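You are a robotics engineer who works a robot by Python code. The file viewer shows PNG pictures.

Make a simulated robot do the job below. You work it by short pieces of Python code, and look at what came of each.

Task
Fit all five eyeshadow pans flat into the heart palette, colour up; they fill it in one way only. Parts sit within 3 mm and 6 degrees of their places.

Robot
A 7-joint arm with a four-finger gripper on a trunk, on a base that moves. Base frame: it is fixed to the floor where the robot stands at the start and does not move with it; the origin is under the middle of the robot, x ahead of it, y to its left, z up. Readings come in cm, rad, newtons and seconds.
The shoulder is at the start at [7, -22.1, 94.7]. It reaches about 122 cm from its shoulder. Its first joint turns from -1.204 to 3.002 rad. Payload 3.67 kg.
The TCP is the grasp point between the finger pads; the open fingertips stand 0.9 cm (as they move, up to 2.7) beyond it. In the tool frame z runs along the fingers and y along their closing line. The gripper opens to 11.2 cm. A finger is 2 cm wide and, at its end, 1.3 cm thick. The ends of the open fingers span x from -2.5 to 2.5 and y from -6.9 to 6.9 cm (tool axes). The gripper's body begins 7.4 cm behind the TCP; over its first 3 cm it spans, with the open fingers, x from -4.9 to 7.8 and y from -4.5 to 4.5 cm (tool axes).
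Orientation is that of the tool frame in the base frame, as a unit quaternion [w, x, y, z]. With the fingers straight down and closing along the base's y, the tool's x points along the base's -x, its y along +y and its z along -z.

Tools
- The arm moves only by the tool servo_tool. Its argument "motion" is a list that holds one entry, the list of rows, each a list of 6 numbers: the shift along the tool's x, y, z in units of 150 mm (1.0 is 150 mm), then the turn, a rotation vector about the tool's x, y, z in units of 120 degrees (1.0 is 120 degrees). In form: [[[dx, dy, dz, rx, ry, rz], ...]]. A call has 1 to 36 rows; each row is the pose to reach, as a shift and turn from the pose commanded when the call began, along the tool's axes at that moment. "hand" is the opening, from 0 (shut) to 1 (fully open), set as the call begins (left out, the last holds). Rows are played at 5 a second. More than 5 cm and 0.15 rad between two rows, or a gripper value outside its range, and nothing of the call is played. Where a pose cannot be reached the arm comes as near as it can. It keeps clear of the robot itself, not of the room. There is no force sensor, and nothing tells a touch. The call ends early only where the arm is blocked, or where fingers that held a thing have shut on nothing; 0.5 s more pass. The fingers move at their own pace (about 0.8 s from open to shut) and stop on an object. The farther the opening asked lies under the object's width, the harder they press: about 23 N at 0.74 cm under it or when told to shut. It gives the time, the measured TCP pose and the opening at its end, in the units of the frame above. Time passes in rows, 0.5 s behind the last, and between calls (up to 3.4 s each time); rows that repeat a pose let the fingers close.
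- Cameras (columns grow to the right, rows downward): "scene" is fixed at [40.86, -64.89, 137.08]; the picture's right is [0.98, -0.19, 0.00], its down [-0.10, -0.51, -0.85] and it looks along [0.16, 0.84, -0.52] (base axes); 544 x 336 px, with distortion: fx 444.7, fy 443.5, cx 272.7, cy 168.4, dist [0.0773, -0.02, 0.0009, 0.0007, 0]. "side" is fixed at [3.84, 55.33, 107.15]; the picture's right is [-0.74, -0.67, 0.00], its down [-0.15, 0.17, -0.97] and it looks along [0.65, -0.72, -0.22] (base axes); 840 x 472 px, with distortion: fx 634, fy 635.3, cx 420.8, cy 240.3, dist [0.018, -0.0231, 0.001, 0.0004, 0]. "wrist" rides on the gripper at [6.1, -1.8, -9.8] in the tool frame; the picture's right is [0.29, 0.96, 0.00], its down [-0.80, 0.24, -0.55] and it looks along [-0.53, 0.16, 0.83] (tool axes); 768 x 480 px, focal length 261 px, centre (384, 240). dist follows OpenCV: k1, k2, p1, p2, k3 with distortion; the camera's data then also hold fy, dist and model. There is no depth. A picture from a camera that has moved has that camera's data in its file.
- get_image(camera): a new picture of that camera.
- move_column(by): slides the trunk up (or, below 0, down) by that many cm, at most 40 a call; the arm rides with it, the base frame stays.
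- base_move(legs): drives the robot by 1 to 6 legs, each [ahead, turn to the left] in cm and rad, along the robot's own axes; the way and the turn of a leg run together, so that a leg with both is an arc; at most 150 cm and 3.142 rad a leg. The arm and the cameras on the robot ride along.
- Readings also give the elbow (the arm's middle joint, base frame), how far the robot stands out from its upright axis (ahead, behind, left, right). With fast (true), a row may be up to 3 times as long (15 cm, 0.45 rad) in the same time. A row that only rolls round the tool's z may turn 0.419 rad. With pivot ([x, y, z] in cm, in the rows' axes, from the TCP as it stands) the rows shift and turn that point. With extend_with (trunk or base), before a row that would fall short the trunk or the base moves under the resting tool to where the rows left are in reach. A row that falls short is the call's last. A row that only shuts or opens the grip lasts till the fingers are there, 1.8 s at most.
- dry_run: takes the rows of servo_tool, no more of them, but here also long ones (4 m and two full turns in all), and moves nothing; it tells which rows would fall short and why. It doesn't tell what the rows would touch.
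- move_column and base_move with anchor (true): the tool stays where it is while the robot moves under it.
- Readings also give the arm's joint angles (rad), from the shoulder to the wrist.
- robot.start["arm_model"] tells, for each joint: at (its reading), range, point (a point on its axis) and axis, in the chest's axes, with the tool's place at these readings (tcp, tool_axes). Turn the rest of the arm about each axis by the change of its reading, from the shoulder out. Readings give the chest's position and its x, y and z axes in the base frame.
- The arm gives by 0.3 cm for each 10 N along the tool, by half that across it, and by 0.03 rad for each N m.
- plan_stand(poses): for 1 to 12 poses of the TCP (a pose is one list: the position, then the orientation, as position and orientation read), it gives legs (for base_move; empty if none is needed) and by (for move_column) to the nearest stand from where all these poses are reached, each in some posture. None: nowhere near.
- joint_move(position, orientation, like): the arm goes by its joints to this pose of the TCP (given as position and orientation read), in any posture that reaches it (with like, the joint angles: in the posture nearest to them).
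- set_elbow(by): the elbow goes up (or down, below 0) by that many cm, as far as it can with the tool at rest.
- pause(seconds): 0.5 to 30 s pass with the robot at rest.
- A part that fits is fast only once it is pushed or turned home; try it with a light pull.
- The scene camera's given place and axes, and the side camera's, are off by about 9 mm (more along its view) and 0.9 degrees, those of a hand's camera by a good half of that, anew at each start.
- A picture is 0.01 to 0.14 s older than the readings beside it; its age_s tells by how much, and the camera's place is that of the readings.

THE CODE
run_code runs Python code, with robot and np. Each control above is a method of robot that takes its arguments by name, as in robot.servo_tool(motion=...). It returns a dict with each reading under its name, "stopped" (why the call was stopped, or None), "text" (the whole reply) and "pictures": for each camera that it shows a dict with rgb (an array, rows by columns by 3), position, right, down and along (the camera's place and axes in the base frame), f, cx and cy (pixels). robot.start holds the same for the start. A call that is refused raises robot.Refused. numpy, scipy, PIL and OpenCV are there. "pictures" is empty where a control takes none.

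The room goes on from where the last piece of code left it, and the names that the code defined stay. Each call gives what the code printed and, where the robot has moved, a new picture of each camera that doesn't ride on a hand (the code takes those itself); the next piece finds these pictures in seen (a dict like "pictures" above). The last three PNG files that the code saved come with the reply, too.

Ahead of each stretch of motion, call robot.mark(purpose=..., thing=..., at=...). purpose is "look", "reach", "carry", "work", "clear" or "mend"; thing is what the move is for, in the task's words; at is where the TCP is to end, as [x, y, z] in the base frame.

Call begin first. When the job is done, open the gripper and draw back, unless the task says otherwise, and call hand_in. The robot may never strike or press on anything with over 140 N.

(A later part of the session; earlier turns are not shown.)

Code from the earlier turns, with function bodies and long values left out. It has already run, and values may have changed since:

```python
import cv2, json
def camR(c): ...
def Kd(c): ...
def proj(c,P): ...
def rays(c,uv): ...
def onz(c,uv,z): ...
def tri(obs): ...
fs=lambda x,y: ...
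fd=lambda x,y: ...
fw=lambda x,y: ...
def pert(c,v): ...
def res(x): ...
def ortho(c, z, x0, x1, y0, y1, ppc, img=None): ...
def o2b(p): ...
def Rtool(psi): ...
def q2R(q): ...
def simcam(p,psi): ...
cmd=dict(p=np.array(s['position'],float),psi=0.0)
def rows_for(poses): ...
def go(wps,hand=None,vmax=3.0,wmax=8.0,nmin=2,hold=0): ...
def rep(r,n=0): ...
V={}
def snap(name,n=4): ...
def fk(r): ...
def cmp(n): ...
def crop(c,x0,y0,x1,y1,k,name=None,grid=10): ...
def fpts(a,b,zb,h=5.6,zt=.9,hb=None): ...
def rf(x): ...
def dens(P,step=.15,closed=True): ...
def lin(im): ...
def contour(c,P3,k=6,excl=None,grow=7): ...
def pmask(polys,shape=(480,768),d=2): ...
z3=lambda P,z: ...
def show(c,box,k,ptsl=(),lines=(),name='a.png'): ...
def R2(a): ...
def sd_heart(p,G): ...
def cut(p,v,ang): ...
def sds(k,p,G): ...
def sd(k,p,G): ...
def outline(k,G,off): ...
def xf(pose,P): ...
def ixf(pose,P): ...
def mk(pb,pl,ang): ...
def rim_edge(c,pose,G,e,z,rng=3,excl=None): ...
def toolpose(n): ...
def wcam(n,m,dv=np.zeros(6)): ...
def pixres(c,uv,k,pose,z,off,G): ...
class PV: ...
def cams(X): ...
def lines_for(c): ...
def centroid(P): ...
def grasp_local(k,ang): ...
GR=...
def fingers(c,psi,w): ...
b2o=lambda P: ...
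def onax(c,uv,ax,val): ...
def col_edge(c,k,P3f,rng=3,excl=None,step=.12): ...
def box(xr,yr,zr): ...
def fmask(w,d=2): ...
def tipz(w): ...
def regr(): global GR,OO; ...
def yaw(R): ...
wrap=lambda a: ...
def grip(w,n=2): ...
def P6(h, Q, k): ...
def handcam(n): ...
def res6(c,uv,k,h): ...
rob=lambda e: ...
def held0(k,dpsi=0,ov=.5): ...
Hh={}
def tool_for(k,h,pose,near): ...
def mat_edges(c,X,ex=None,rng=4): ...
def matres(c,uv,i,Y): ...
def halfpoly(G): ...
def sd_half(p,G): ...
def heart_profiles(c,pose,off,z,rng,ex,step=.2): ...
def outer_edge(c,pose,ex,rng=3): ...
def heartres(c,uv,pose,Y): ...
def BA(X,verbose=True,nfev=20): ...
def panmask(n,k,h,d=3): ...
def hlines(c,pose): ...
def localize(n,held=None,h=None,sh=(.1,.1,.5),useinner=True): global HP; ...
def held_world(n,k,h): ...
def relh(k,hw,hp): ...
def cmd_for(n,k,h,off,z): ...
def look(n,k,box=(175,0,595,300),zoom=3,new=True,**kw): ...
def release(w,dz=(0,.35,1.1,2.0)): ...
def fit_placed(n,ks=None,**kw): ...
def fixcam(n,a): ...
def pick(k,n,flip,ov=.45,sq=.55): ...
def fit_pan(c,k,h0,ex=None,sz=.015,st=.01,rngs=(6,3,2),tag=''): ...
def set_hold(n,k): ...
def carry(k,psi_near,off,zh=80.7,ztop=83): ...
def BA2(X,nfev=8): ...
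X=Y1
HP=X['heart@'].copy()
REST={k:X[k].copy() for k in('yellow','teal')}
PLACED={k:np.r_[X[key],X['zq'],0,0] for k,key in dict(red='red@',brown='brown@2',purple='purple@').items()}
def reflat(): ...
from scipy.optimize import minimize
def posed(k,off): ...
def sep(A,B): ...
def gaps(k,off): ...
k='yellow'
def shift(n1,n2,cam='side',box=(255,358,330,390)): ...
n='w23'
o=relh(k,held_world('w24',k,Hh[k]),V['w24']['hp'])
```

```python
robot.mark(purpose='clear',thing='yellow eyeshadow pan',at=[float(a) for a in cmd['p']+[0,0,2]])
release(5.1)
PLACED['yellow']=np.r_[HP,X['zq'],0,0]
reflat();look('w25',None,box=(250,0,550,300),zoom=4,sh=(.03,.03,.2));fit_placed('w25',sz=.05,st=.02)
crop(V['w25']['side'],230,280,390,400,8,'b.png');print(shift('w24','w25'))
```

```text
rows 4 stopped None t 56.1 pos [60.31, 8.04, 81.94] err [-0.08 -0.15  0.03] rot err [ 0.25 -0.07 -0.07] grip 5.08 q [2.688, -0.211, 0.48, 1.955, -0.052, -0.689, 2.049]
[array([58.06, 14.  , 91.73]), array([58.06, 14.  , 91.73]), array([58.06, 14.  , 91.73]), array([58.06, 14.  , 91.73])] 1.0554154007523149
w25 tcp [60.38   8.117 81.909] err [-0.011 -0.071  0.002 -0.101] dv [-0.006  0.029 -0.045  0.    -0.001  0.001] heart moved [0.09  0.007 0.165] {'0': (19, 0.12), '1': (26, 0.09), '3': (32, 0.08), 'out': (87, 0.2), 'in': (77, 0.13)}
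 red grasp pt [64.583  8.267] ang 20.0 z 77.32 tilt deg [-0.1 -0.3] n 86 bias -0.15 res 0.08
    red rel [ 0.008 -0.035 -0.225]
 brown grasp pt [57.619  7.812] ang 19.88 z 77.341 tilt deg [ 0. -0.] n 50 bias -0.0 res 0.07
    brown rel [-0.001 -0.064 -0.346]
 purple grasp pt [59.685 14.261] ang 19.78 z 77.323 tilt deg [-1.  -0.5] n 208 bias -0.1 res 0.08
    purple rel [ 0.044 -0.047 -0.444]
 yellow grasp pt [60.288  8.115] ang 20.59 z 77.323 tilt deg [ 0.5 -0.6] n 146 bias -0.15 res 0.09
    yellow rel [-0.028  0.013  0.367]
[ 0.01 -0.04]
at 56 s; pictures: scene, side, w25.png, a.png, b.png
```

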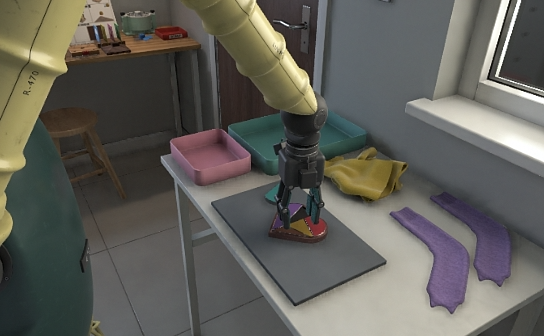

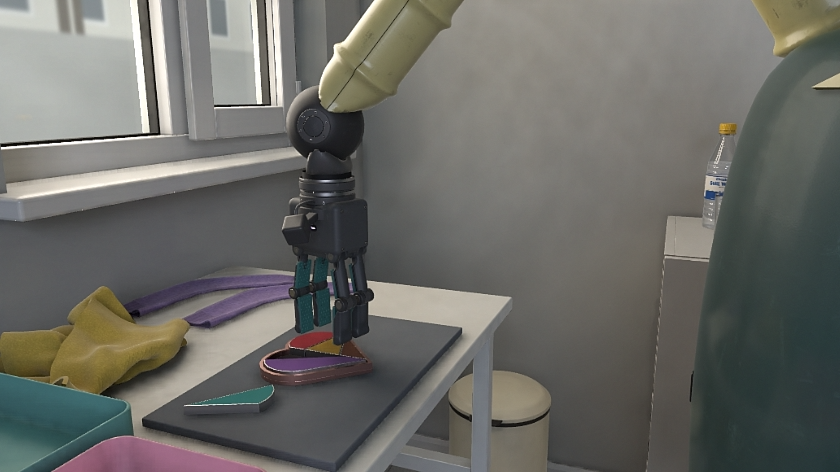

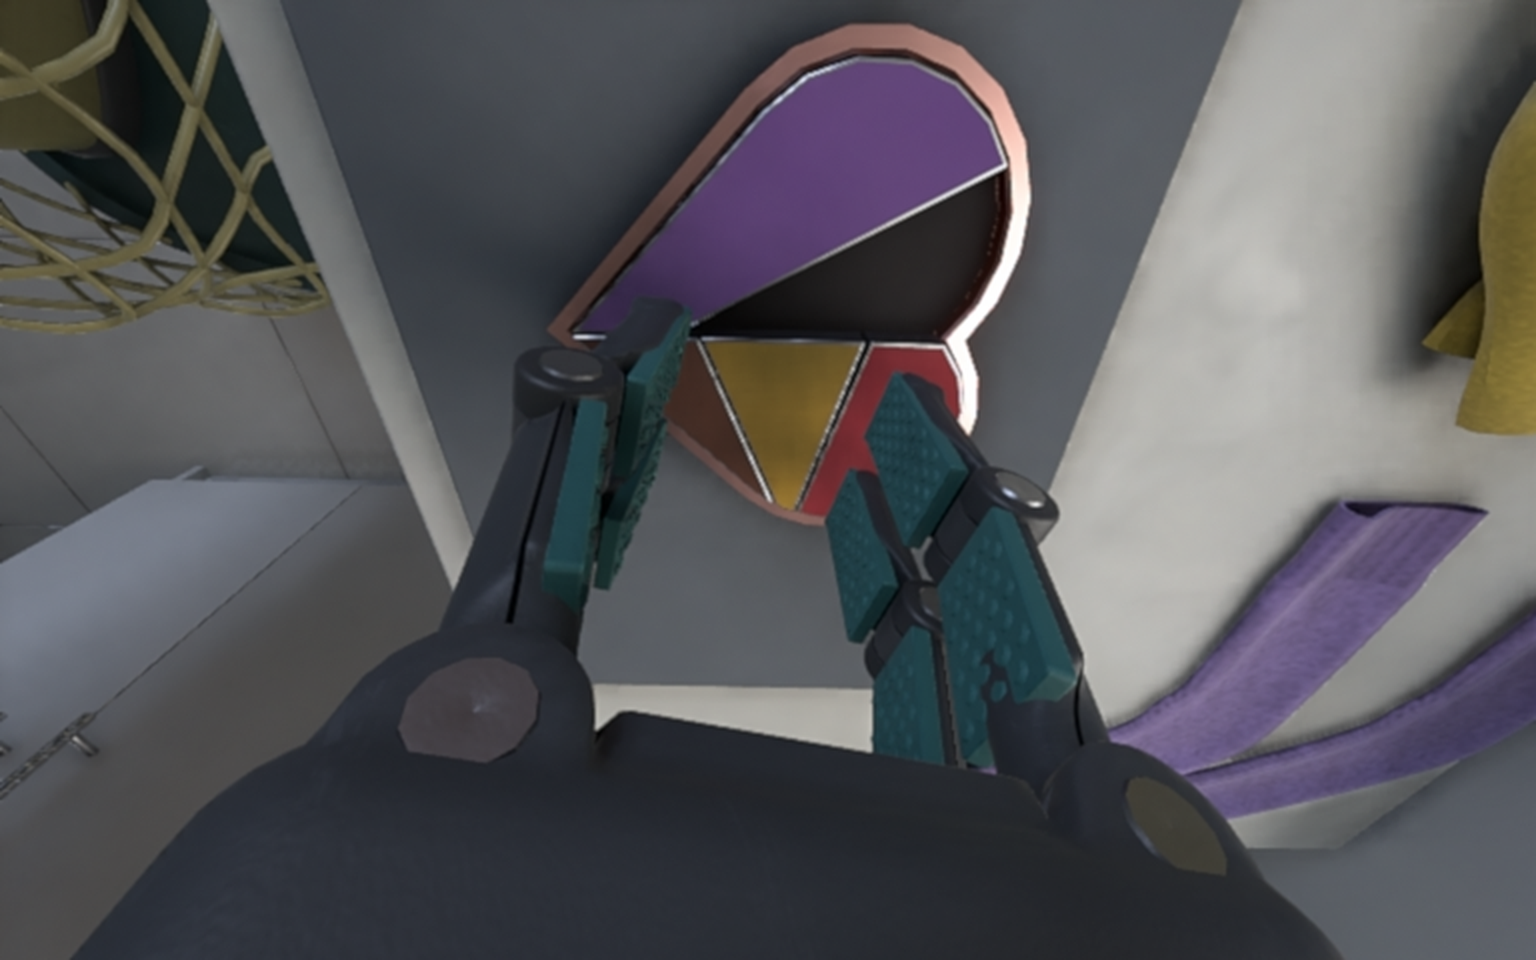

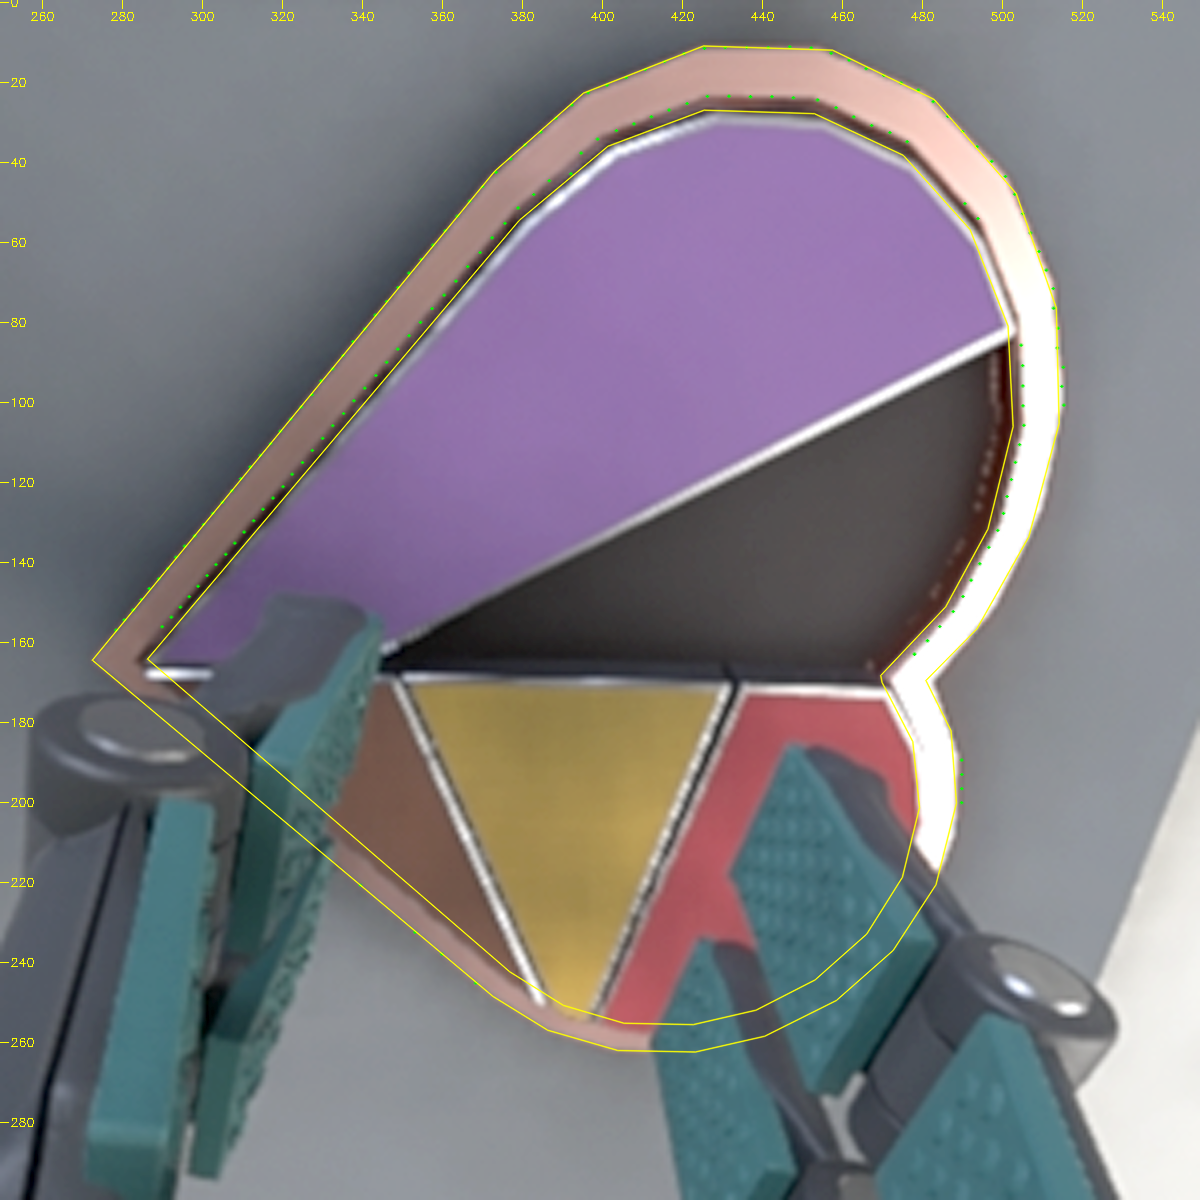

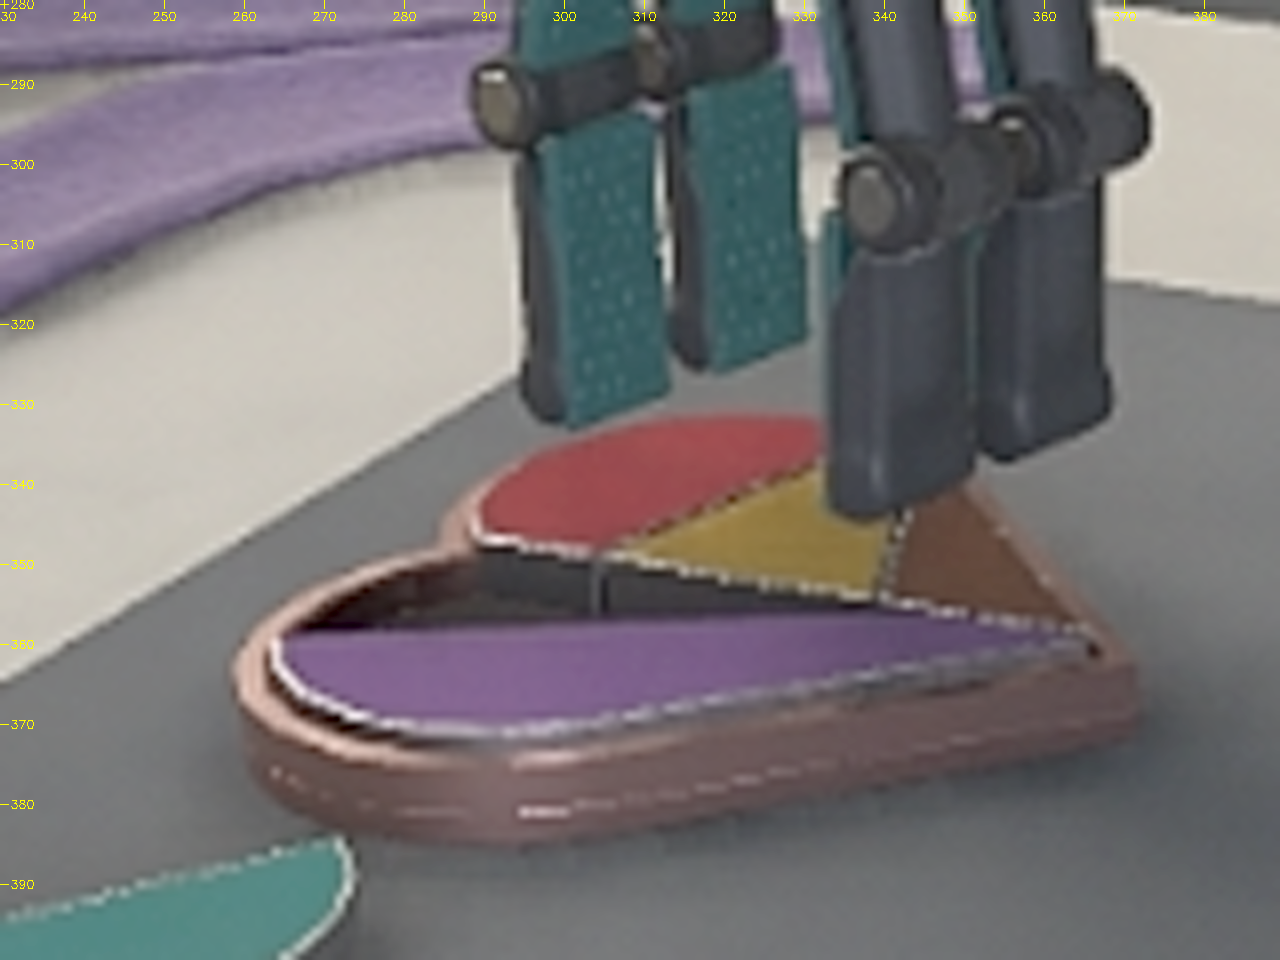

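```python
reflat();fit_placed('w25',sz=.01,st=.002)
REL={j:relh(j,PLACED[j],V['w25']['hp']) for j in PLACED};HP=V['w25']['hp'].copy()
g=GR['teal'];tb=np.r_[xf(REST['teal'],g['c']),X['zp']-.35+tipz(g['w']),wrap(REST['teal'][2]+g['ang'])];print(tb,g)
robot.mark(purpose='reach',thing='teal eyeshadow pan',at=[float(a) for a in tb[:3]])
go([(tb[0]+.2,tb[1]-.7,82,tb[3]+1),(tb[0],tb[1]+.1,80.5,tb[3])],hand=4.3/11.2,vmax=2.5)
look('w26',None,sh=(.01,.01,.1))
```

```text
red grasp pt [64.575  8.275] ang 20.09 z 77.34 tilt deg [-0. -0.] n 86 bias -0.18 res 0.09
    red rel [ 0.003 -0.025 -0.13 ]
 brown grasp pt [57.619  7.812] ang 19.87 z 77.341 tilt deg [ 0. -0.] n 50 bias -0.0 res 0.07
    brown rel [-0.001 -0.064 -0.348]
 purple grasp pt [59.666 14.247] ang 19.9 z 77.34 tilt deg [-0. -0.] n 208 bias -0.12 res 0.14
    purple rel [ 0.023 -0.057 -0.324]
 yellow grasp pt [60.286  8.125] ang 20.56 z 77.34 tilt deg [ 0. -0.] n 146 bias -0.1 res 0.13
    yellow rel [-0.026  0.022  0.34 ]
[  57.2883723    21.33813524   79.1920124  -107.54035199] {'c': array([9.731558  , 1.58318958]), 'w': np.float64(3.4842506235250372), 'pen': np.float64(0.275), 'sg': -1, 'ang': np.float64(27.762585682447902), 'com': array([-1.05692625,  0.4982461 ]), 'flat': (np.float64(-6.622395312584999), np.float64(2.547219579247292))}
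rows 8 stopped None t 59.0 pos [57.37, 21.38, 80.32] err [ 0.08 -0.06 -0.18] rot err [-0.23  0.12 -0.03] grip 4.3 q [2.564, -0.241, 0.733, 1.827, -0.325, -0.757, 2.857]
[array([57.5 , 27.71, 90.09]), array([57.5 , 27.71, 90.09]), array([57.5 , 27.71, 90.09]), array([57.5 , 27.71, 90.09])] 7.162501808449074
w26 tcp [57.309 21.32  80.336] err [ 0.02  -0.118 -0.164 -0.172] dv [-0.091  0.013 -0.01  -0.001  0.001  0.   ] heart moved [0.091 0.006 0.139] {'1': (37, 0.11), '3': (17, 0.1), 'out': (46, 0.09), 'teal': (148, 0.17)}
at 59 s; pictures: scene, side, w26.png, a.png
```

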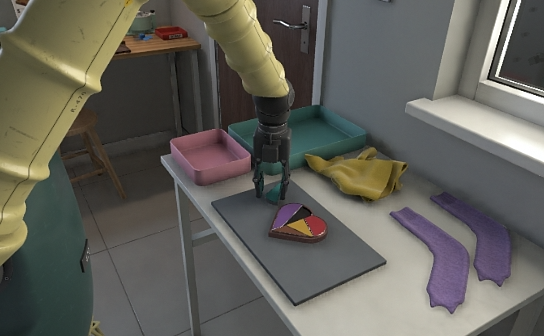

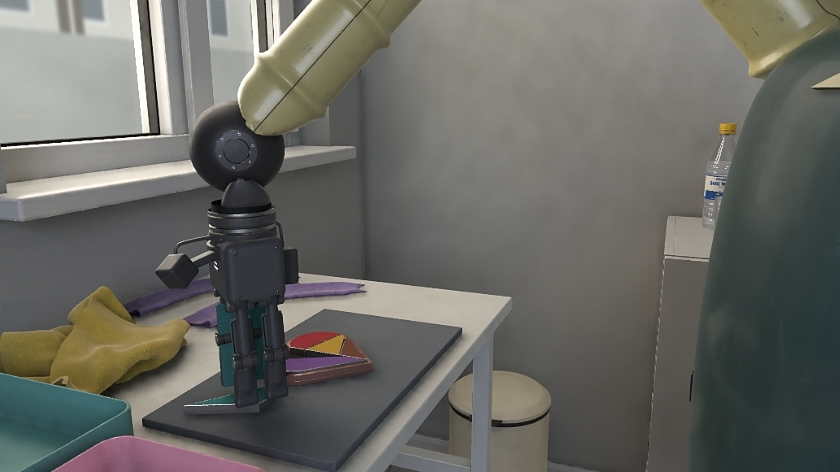

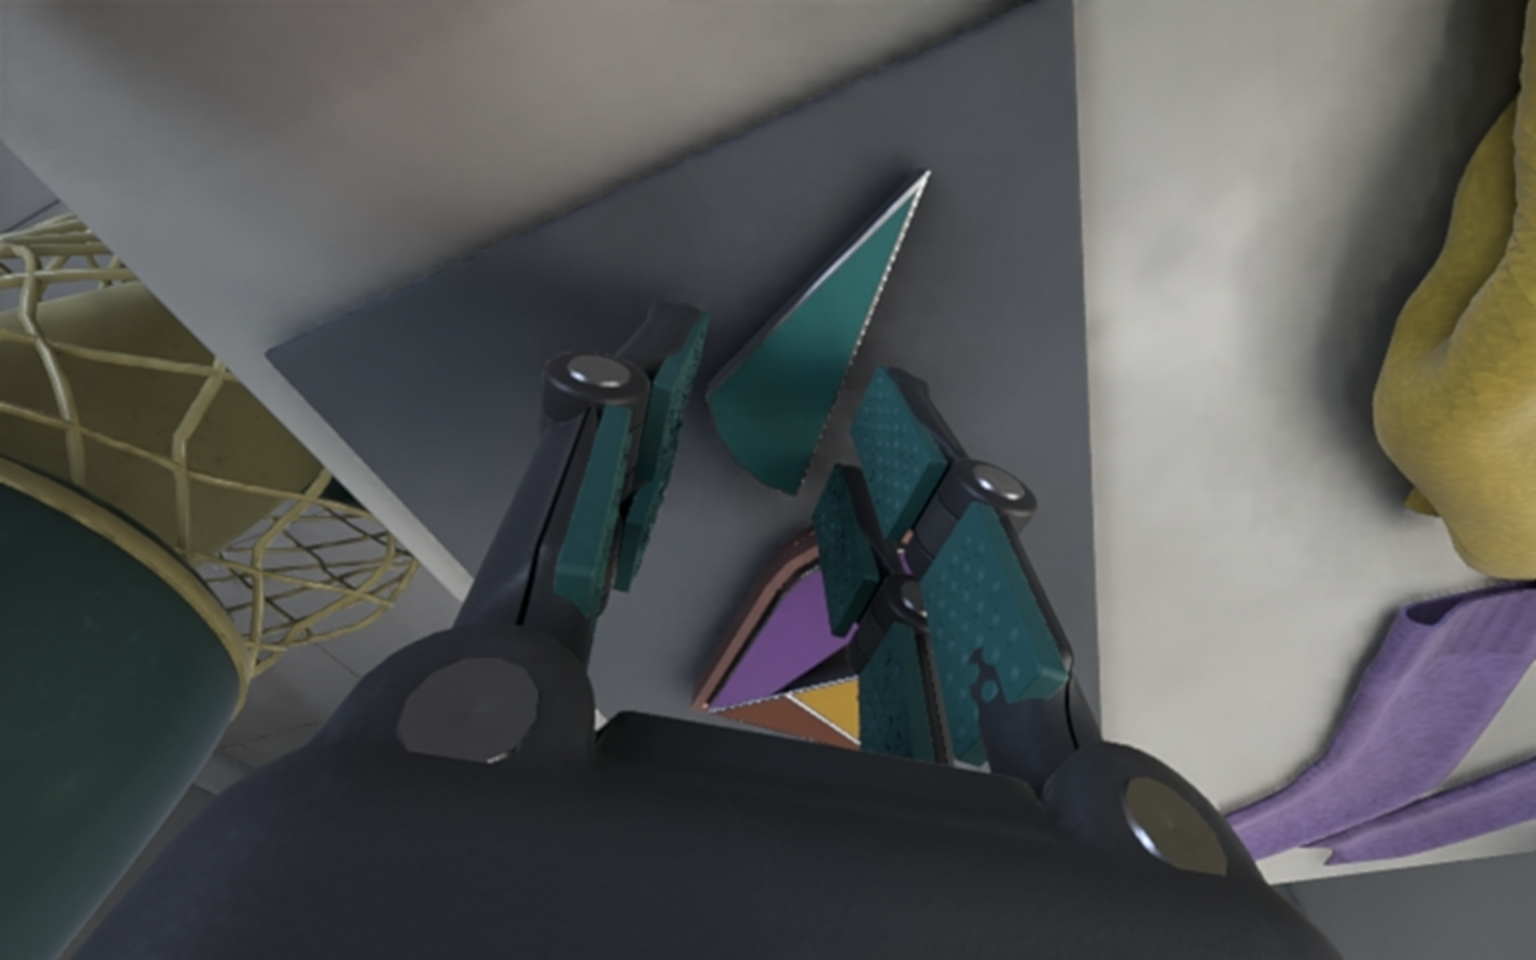

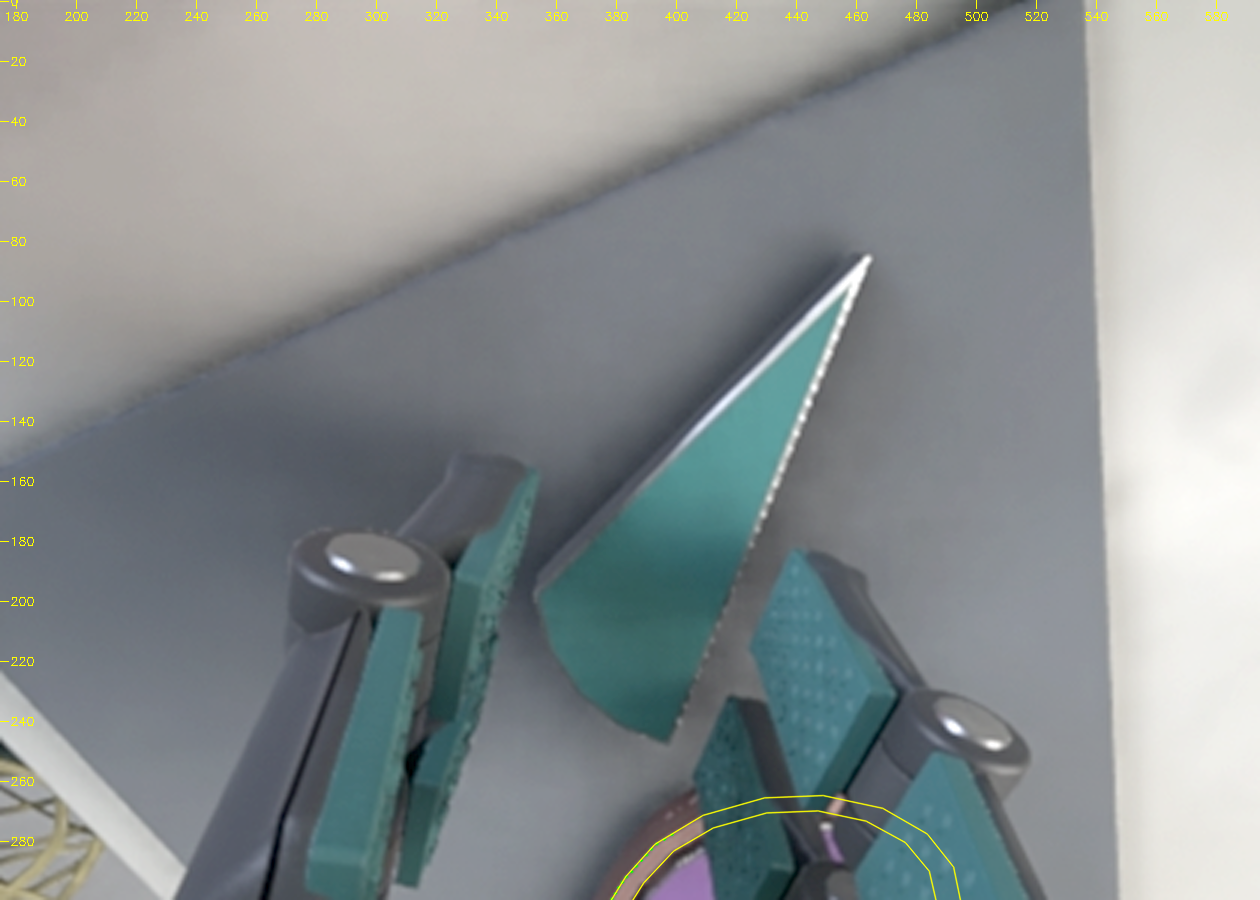

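```python
k='teal'
pick(k,'w26',0,ov=.43,sq=.7)
look('w27',k,box=(300,60,500,300),zoom=5,sh=(.01,.01,.1))
print('overlap',X['zp']-V['w27']['cam']['tp'][2]+tipz(3.2))
so_=minimize(lambda o:-min(gaps(k,o).values()),[0,0,0],method='Nelder-Mead',options=dict(initial_simplex=[[0,0,0],[-.05,0,0],[0,-.05,0],[0,0,.3]]))
ot=so_.x;print(ot,gaps(k,ot))
ax=np.array([np.cos(np.radians(13.9)),np.sin(np.radians(13.9)),0])
for d in(.3,.6,.8):print(d,gaps(k,ot+d*ax))
```

```text
teal grasp pt [57.288 21.324] ang -135.07 z 76.85 tilt deg [ 0. -0.] n 178 bias -0.11 res 0.15
target [  57.41877662   21.28297839   79.11426318 -107.30754449]
rows 3 stopped None t 60.1 pos [57.32, 21.05, 79.28] err [-0.09 -0.3   0.  ] rot err [-0.07  0.09  0.12] grip 4.3 q [2.538, -0.23, 0.742, 1.833, -0.372, -0.749, 2.883]
rows 2 stopped None t 60.9 pos [57.34, 21.04, 79.28] err [-0.07 -0.31  0.  ] rot err [-0.07  0.09  0.12] grip 3.3 q [2.538, -0.23, 0.742, 1.831, -0.37, -0.749, 2.883]
[array([57.36, 27.51, 89.06]), array([57.36, 27.51, 89.06]), array([57.36, 27.51, 89.06]), array([57.36, 27.51, 89.06])] 2.9982358579282407
held teal grasp pt [-0.176 -0.161] ang -27.4 z -2.268 tilt deg [-0.2 -0.1] n 132 bias -0.53 res 0.13
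w27 tcp [57.34  21.182 79.308] err [-0.067 -0.171  0.03   0.118] dv [ 0.006  0.08  -0.011  0.    -0.    -0.   ] heart moved [0.091 0.007 0.142] {'1': (40, 0.1), '3': (18, 0.05), 'out': (37, 0.09)}
HELD rel. to its place [  -0.31    10.77  -154.682] top z 77.039 tilt [-0.   0.1]
overlap 0.2362657515618518
[-0.04443043 -0.02261832 -0.23147204] {'red': np.float64(0.07814725901773711), 'brown': np.float64(0.14239851262264863), 'purple': np.float64(0.02269823499613266), 'yellow': np.float64(0.022699847347026812), 'wall': np.float64(0.022698435729812325)}
0.3 {'red': np.float64(0.15070221794146585), 'brown': np.float64(0.21623358193541153), 'purple': np.float64(0.09299351764563912), 'yellow': np.float64(0.09594416236509423), 'wall': np.float64(-0.2590448311491249)}
0.6 {'red': np.float64(0.22394653295953326), 'brown': np.float64(0.29006865124817444), 'purple': np.float64(0.16328881120630911), 'yellow': np.float64(0.16918847738316165), 'wall': np.float64(-0.5581334145550132)}
0.8 {'red': np.float64(0.27277607630491163), 'brown': np.float64(0.33929203079001646), 'purple': np.float64(0.210152340246756), 'yellow': np.float64(0.21801802072853999), 'wall': np.float64(-0.7575258034922738)}
at 61 s; pictures: scene, side, w27.png, a.png
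```

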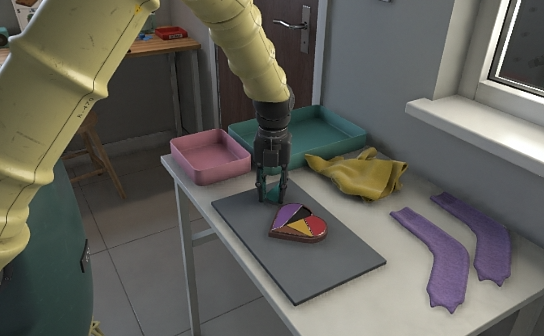

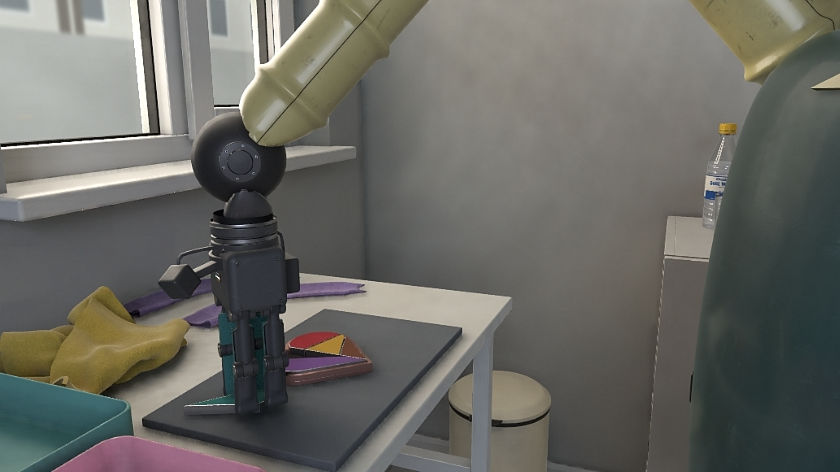

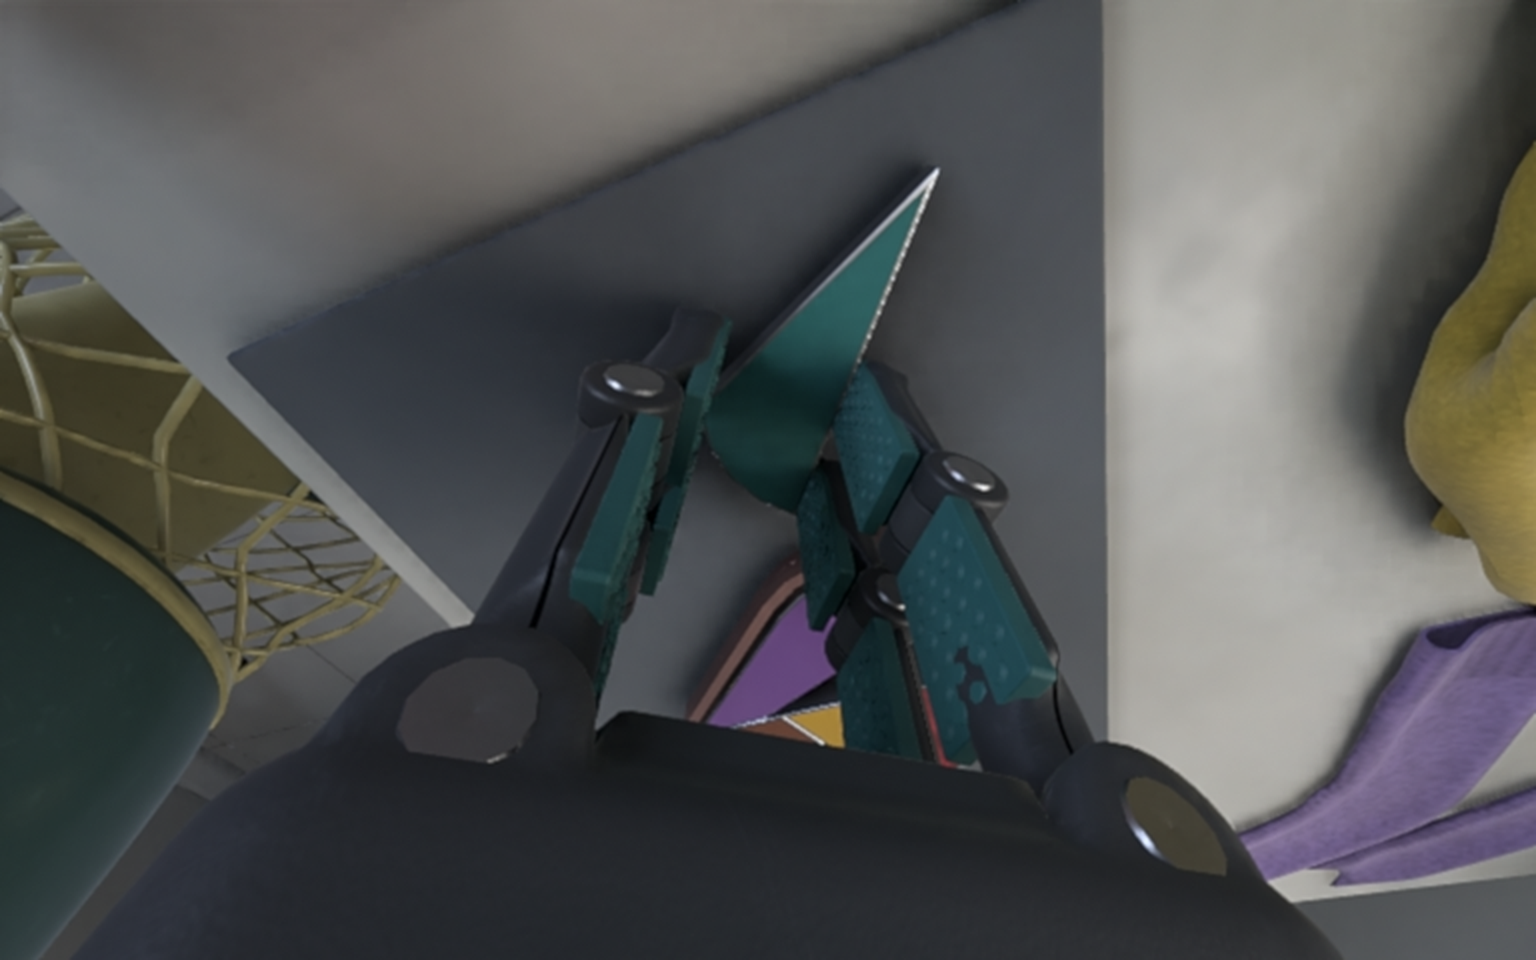

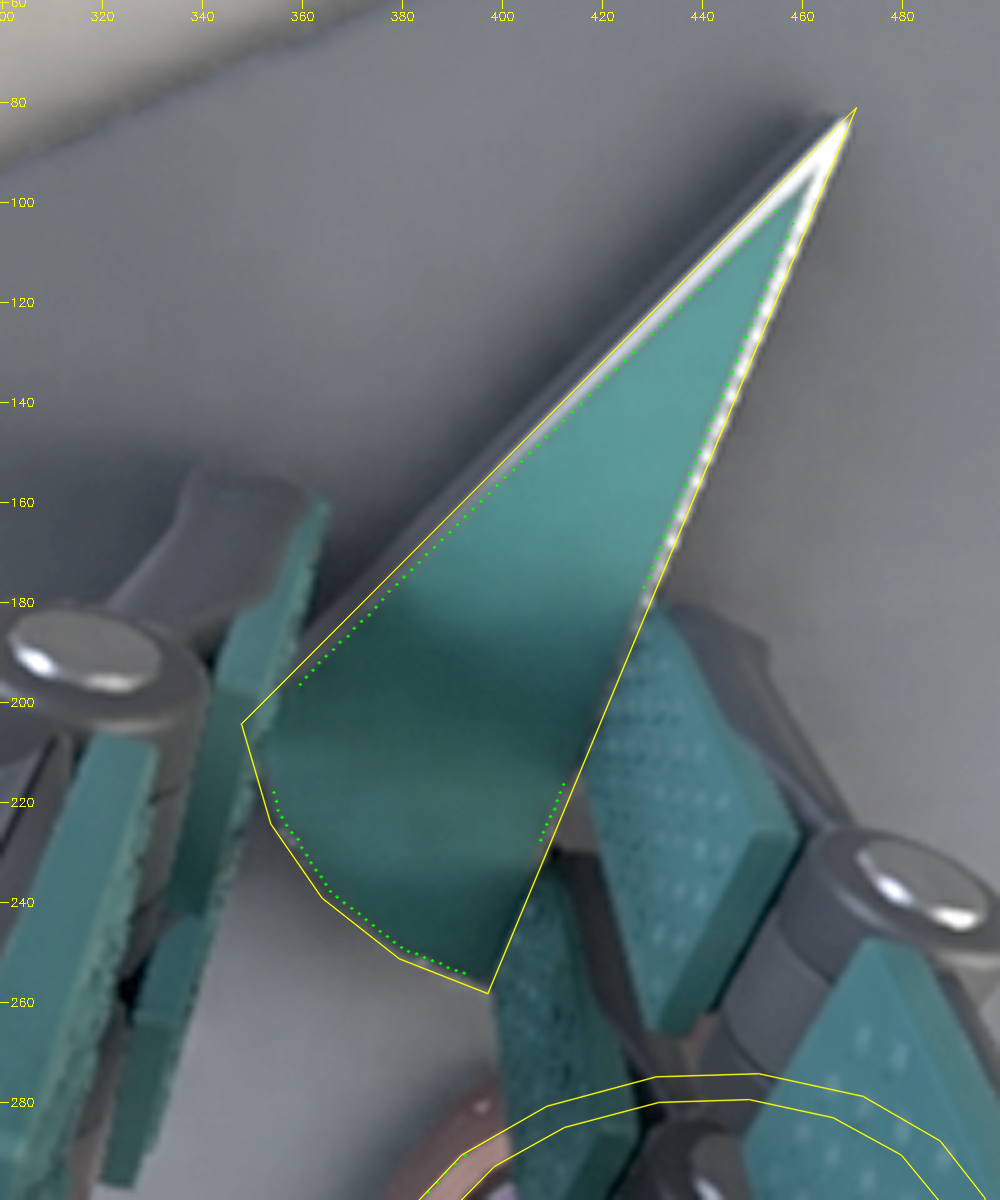

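```python
set_hold('w27','teal')
carry('teal',48,(ot+.6*ax)[:2]+[.03,.1],zh=81.2,ztop=82.5)
look('w28',k,box=(200,0,580,300),zoom=4,sh=(.02,.02,.2));reflat();fit_placed('w28',sz=.01,st=.002)
o=relh(k,held_world('w28',k,Hh[k]),V['w28']['hp']);print(gaps(k,o))
crop(V['w28']['side'],230,280,390,400,8,'b.png')
```

```text
teal grasp pt [-0.089 -0.137] ang -27.55 z -2.457 tilt deg [0. 0.] n 140 bias -0.17 res 0.11
[63.51895703 13.28259209 47.77068795]
rows 23 stopped None t 66.1 pos [63.69, 13.29, 81.14] err [ 0.17  0.01 -0.06] rot err [ 0.1   0.05 -0.23] grip 3.3 q [2.131, 0.213, 1.108, 1.817, -1.075, -1.164, 0.538]
[array([60.86,  7.57, 90.98]), array([60.86,  7.57, 90.98]), array([60.86,  7.57, 90.98]), array([60.86,  7.57, 90.98])] 2.2649350766782406
held teal grasp pt [-0.121 -0.128] ang -27.57 z -2.455 tilt deg [ 0.2 -0. ] n 141 bias 0.04 res 0.17
w28 tcp [63.654 13.277 81.188] err [ 0.135 -0.006 -0.012 -0.172] dv [ 0.053 -0.065 -0.04   0.     0.     0.001] heart moved [0.087 0.007 0.176] {'1': (39, 0.1), '2': (26, 0.1), '3': (23, 0.09), 'out': (71, 0.11), 'in': (2, 0.03)}
HELD rel. to its place [ 0.657  0.169 -0.202] top z 78.732 tilt [-0.   0.2]
 red grasp pt [64.569  8.339] ang 20.35 z 77.339 tilt deg [-0. -0.] n 132 bias -0.32 res 0.1
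    red rel [0.022 0.034 0.113]
 brown grasp pt [57.643  7.835] ang 20.23 z 77.341 tilt deg [-0. -0.] n 76 bias -0.0 res 0.06
    brown rel [ 0.037 -0.05  -0.001]
 purple grasp pt [59.684 14.255] ang 19.8 z 77.342 tilt deg [-0. -0.] n 105 bias 0.06 res 0.09
    purple rel [ 0.044 -0.054 -0.433]
 yellow grasp pt [60.299  8.12 ] ang 20.58 z 77.341 tilt deg [ 0. -0.] n 146 bias -0.12 res 0.12
    yellow rel [-0.013  0.012  0.35 ]
{'red': np.float64(0.2730675630692478), 'brown': np.float64(0.3358571633329479), 'purple': np.float64(0.1742861899715038), 'yellow': np.float64(0.21714333925458898), 'wall': np.float64(-0.6856551513402254)}
at 66 s; pictures: scene, side, w28.png, a.png, b.png
```

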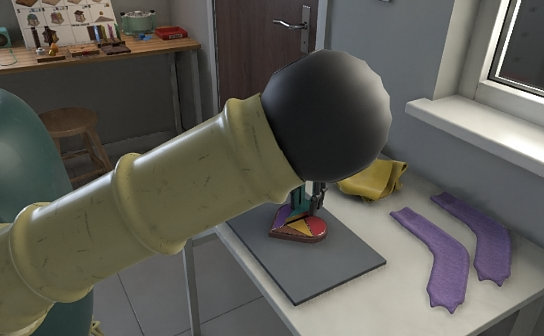

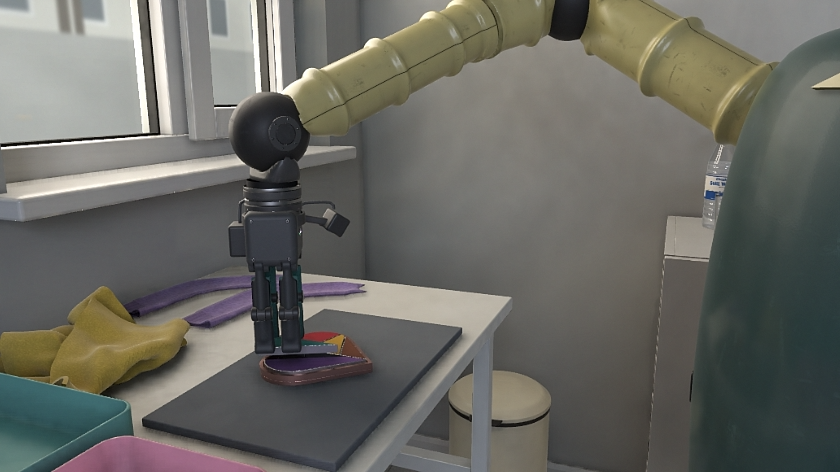

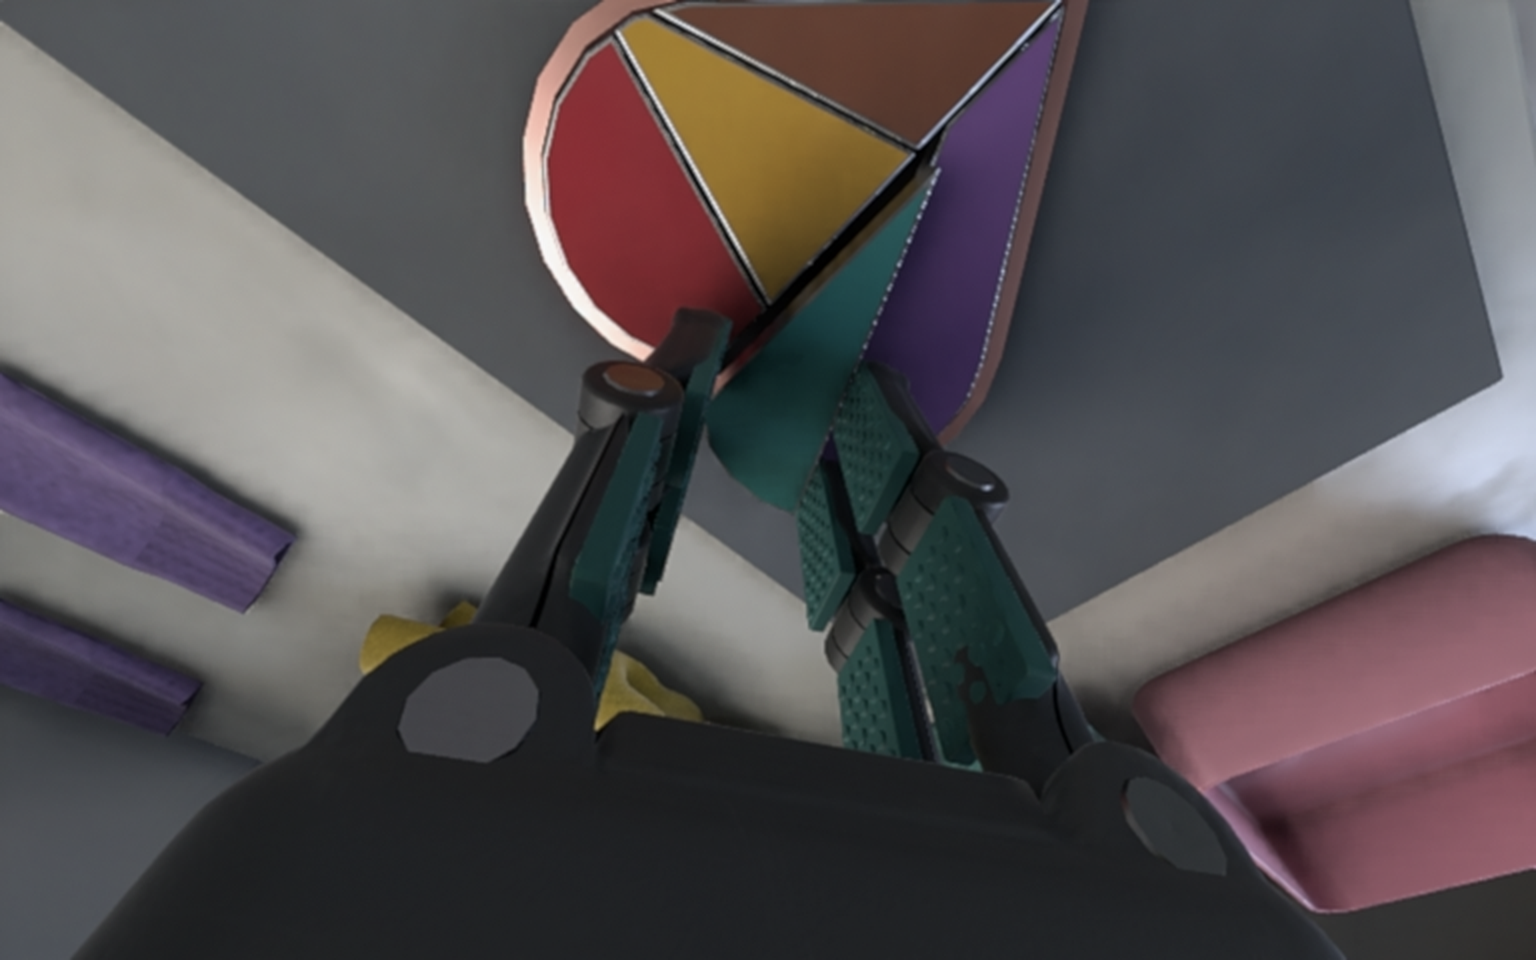

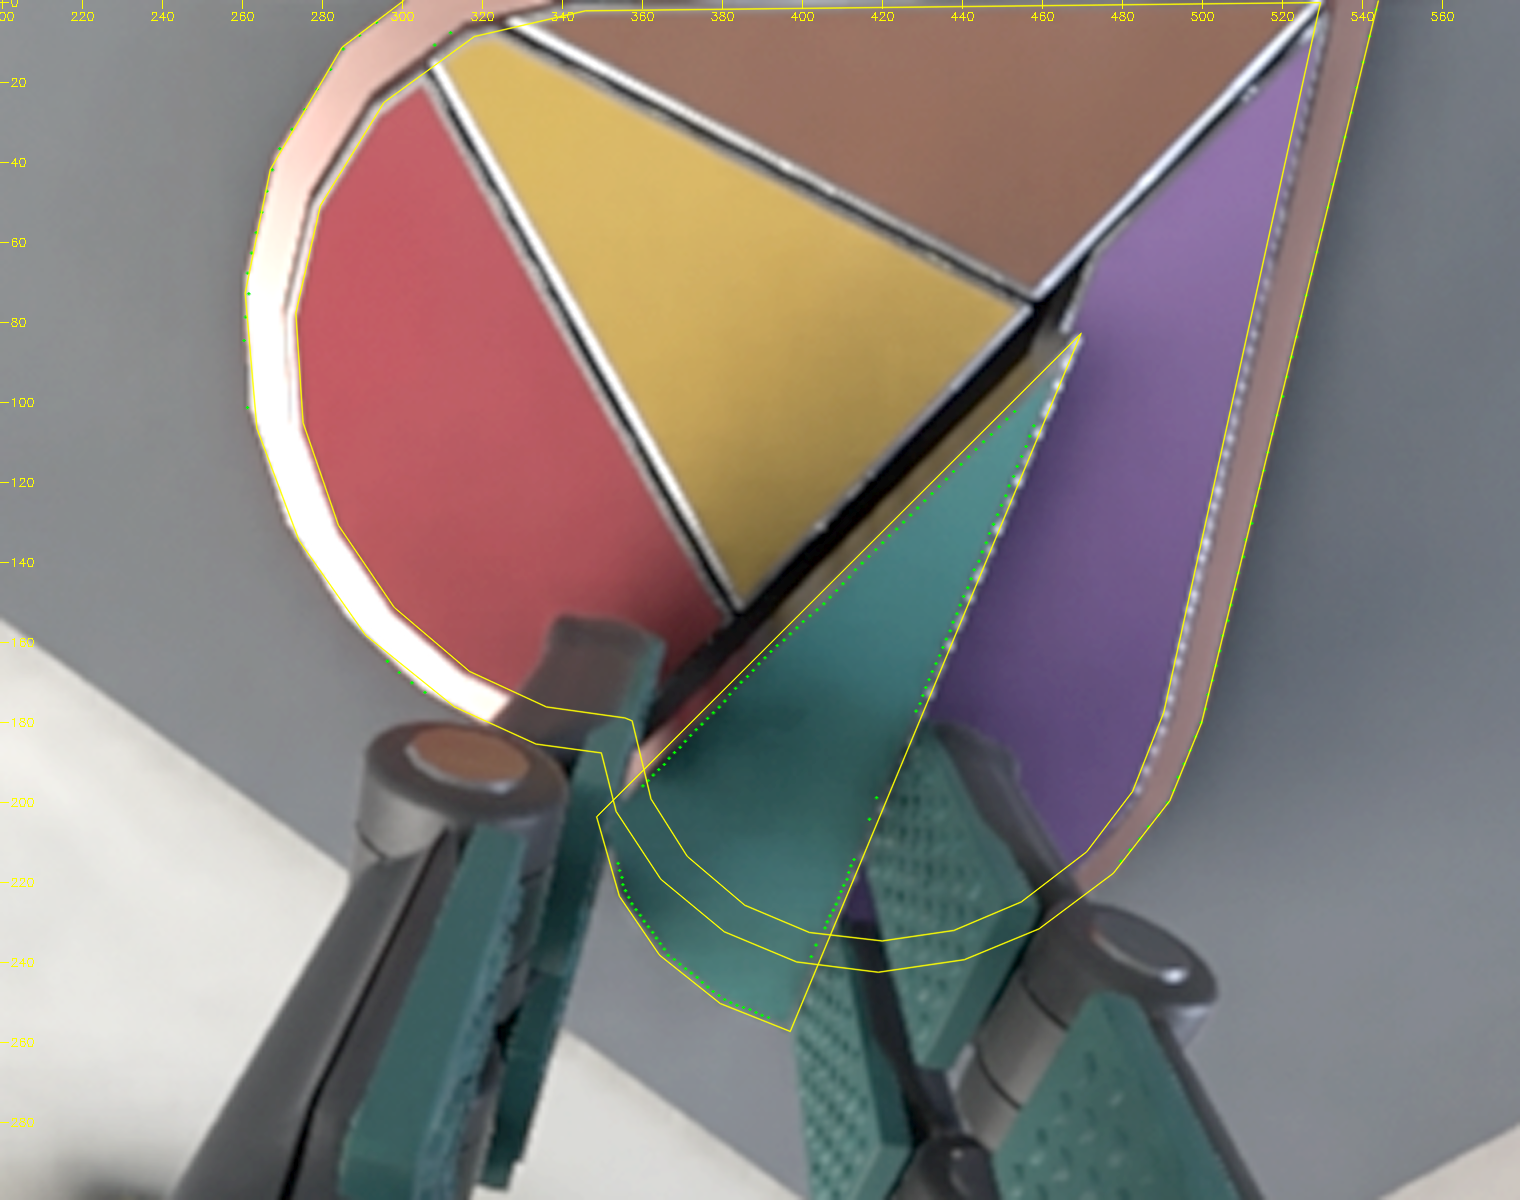

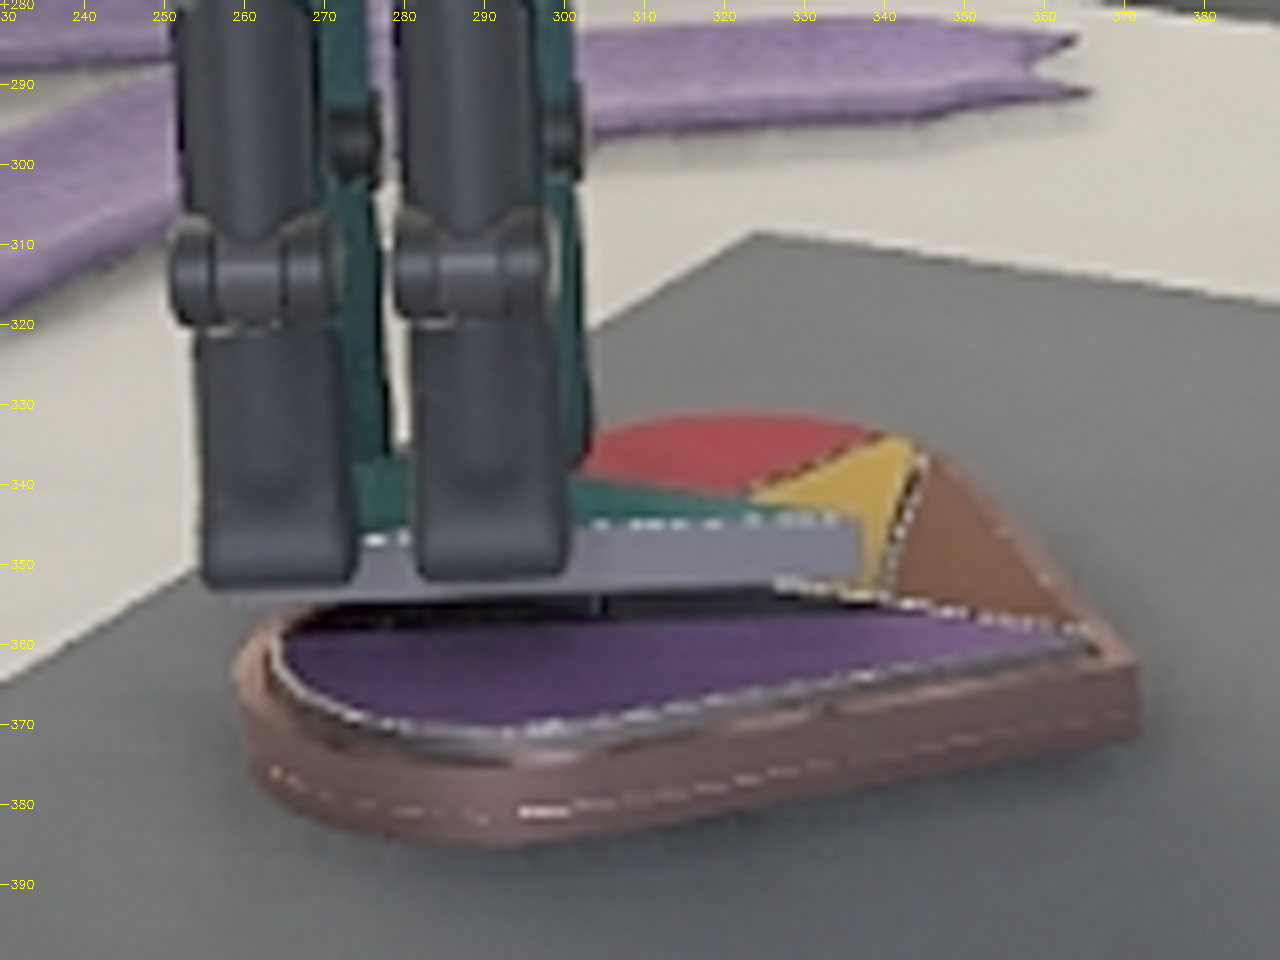

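```python
REL2={j:relh(j,PLACED[j],V['w28']['hp']) for j in PLACED};REL={j:(REL[j]+REL2[j])/2 for j in REL}
n='w28'
go([cmd_for(n,k,Hh[k],ot+.5*ax,80.62),cmd_for(n,k,Hh[k],np.r_[-.03,-.015,-.2],80.57)],vmax=.35)
look('w29',k,box=(200,0,580,300),zoom=4,sh=(.03,.03,.2));reflat();fit_placed('w29',sz=.01,st=.002)
o=relh(k,held_world('w29',k,Hh[k]),V['w29']['hp']);print(gaps(k,o),shift('w28','w29',box=(255,372,375,390)))
crop(V['w29']['side'],230,280,390,400,8,'b.png')
```

```text
rows 6 stopped None t 67.6 pos [62.99, 12.86, 80.49] err [ 0.05 -0.01 -0.09] rot err [ 0.1   0.05 -0.23] grip 3.3 q [2.135, 0.218, 1.098, 1.841, -1.082, -1.147, 0.552]
[array([60.18,  7.12, 90.28]), array([60.18,  7.12, 90.28]), array([60.18,  7.12, 90.28]), array([60.18,  7.12, 90.28])] 0.8310709635416667
held teal grasp pt [-0.143 -0.136] ang -27.74 z -2.454 tilt deg [ 0.3 -0. ] n 145 bias -0.01 res 0.13
w29 tcp [62.937 12.834 80.497] err [-0.001 -0.037 -0.085 -0.212] dv [ 0.012 -0.06  -0.033 -0.    -0.001  0.002] heart moved [ 0.091 -0.002  0.156] {'1': (39, 0.1), '2': (24, 0.1), '3': (24, 0.09), 'out': (74, 0.11), 'in': (25, 0.06)}
HELD rel. to its place [-0.185  0.003 -0.392] top z 78.043 tilt [0.1 0.2]
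 red grasp pt [64.583  8.329] ang 20.32 z 77.339 tilt deg [-0. -0.] n 111 bias -0.28 res 0.09
    red rel [0.032 0.033 0.102]
 brown grasp pt [57.642  7.818] ang 20.21 z 77.341 tilt deg [-0.  0.] n 143 bias 0.08 res 0.09
    brown rel [ 0.03  -0.054 -0.007]
 purple grasp pt [59.59  14.288] ang 20.16 z 77.341 tilt deg [-0.  0.] n 96 bias 0.03 res 0.07
    purple rel [-0.028  0.014 -0.057]
 yellow grasp pt [60.302  8.108] ang 20.54 z 77.34 tilt deg [-0. -0.] n 123 bias -0.1 res 0.12
    yellow rel [-0.015  0.011  0.322]
{'red': np.float64(0.0669883874808204), 'brown': np.float64(0.17322402365471518), 'purple': np.float64(-0.07993949733422645), 'yellow': np.float64(0.052489499112418486), 'wall': np.float64(0.14507779642801655)} [ 0.09 -0.02]
at 68 s; pictures: scene, side, w29.png, a.png, b.png
```

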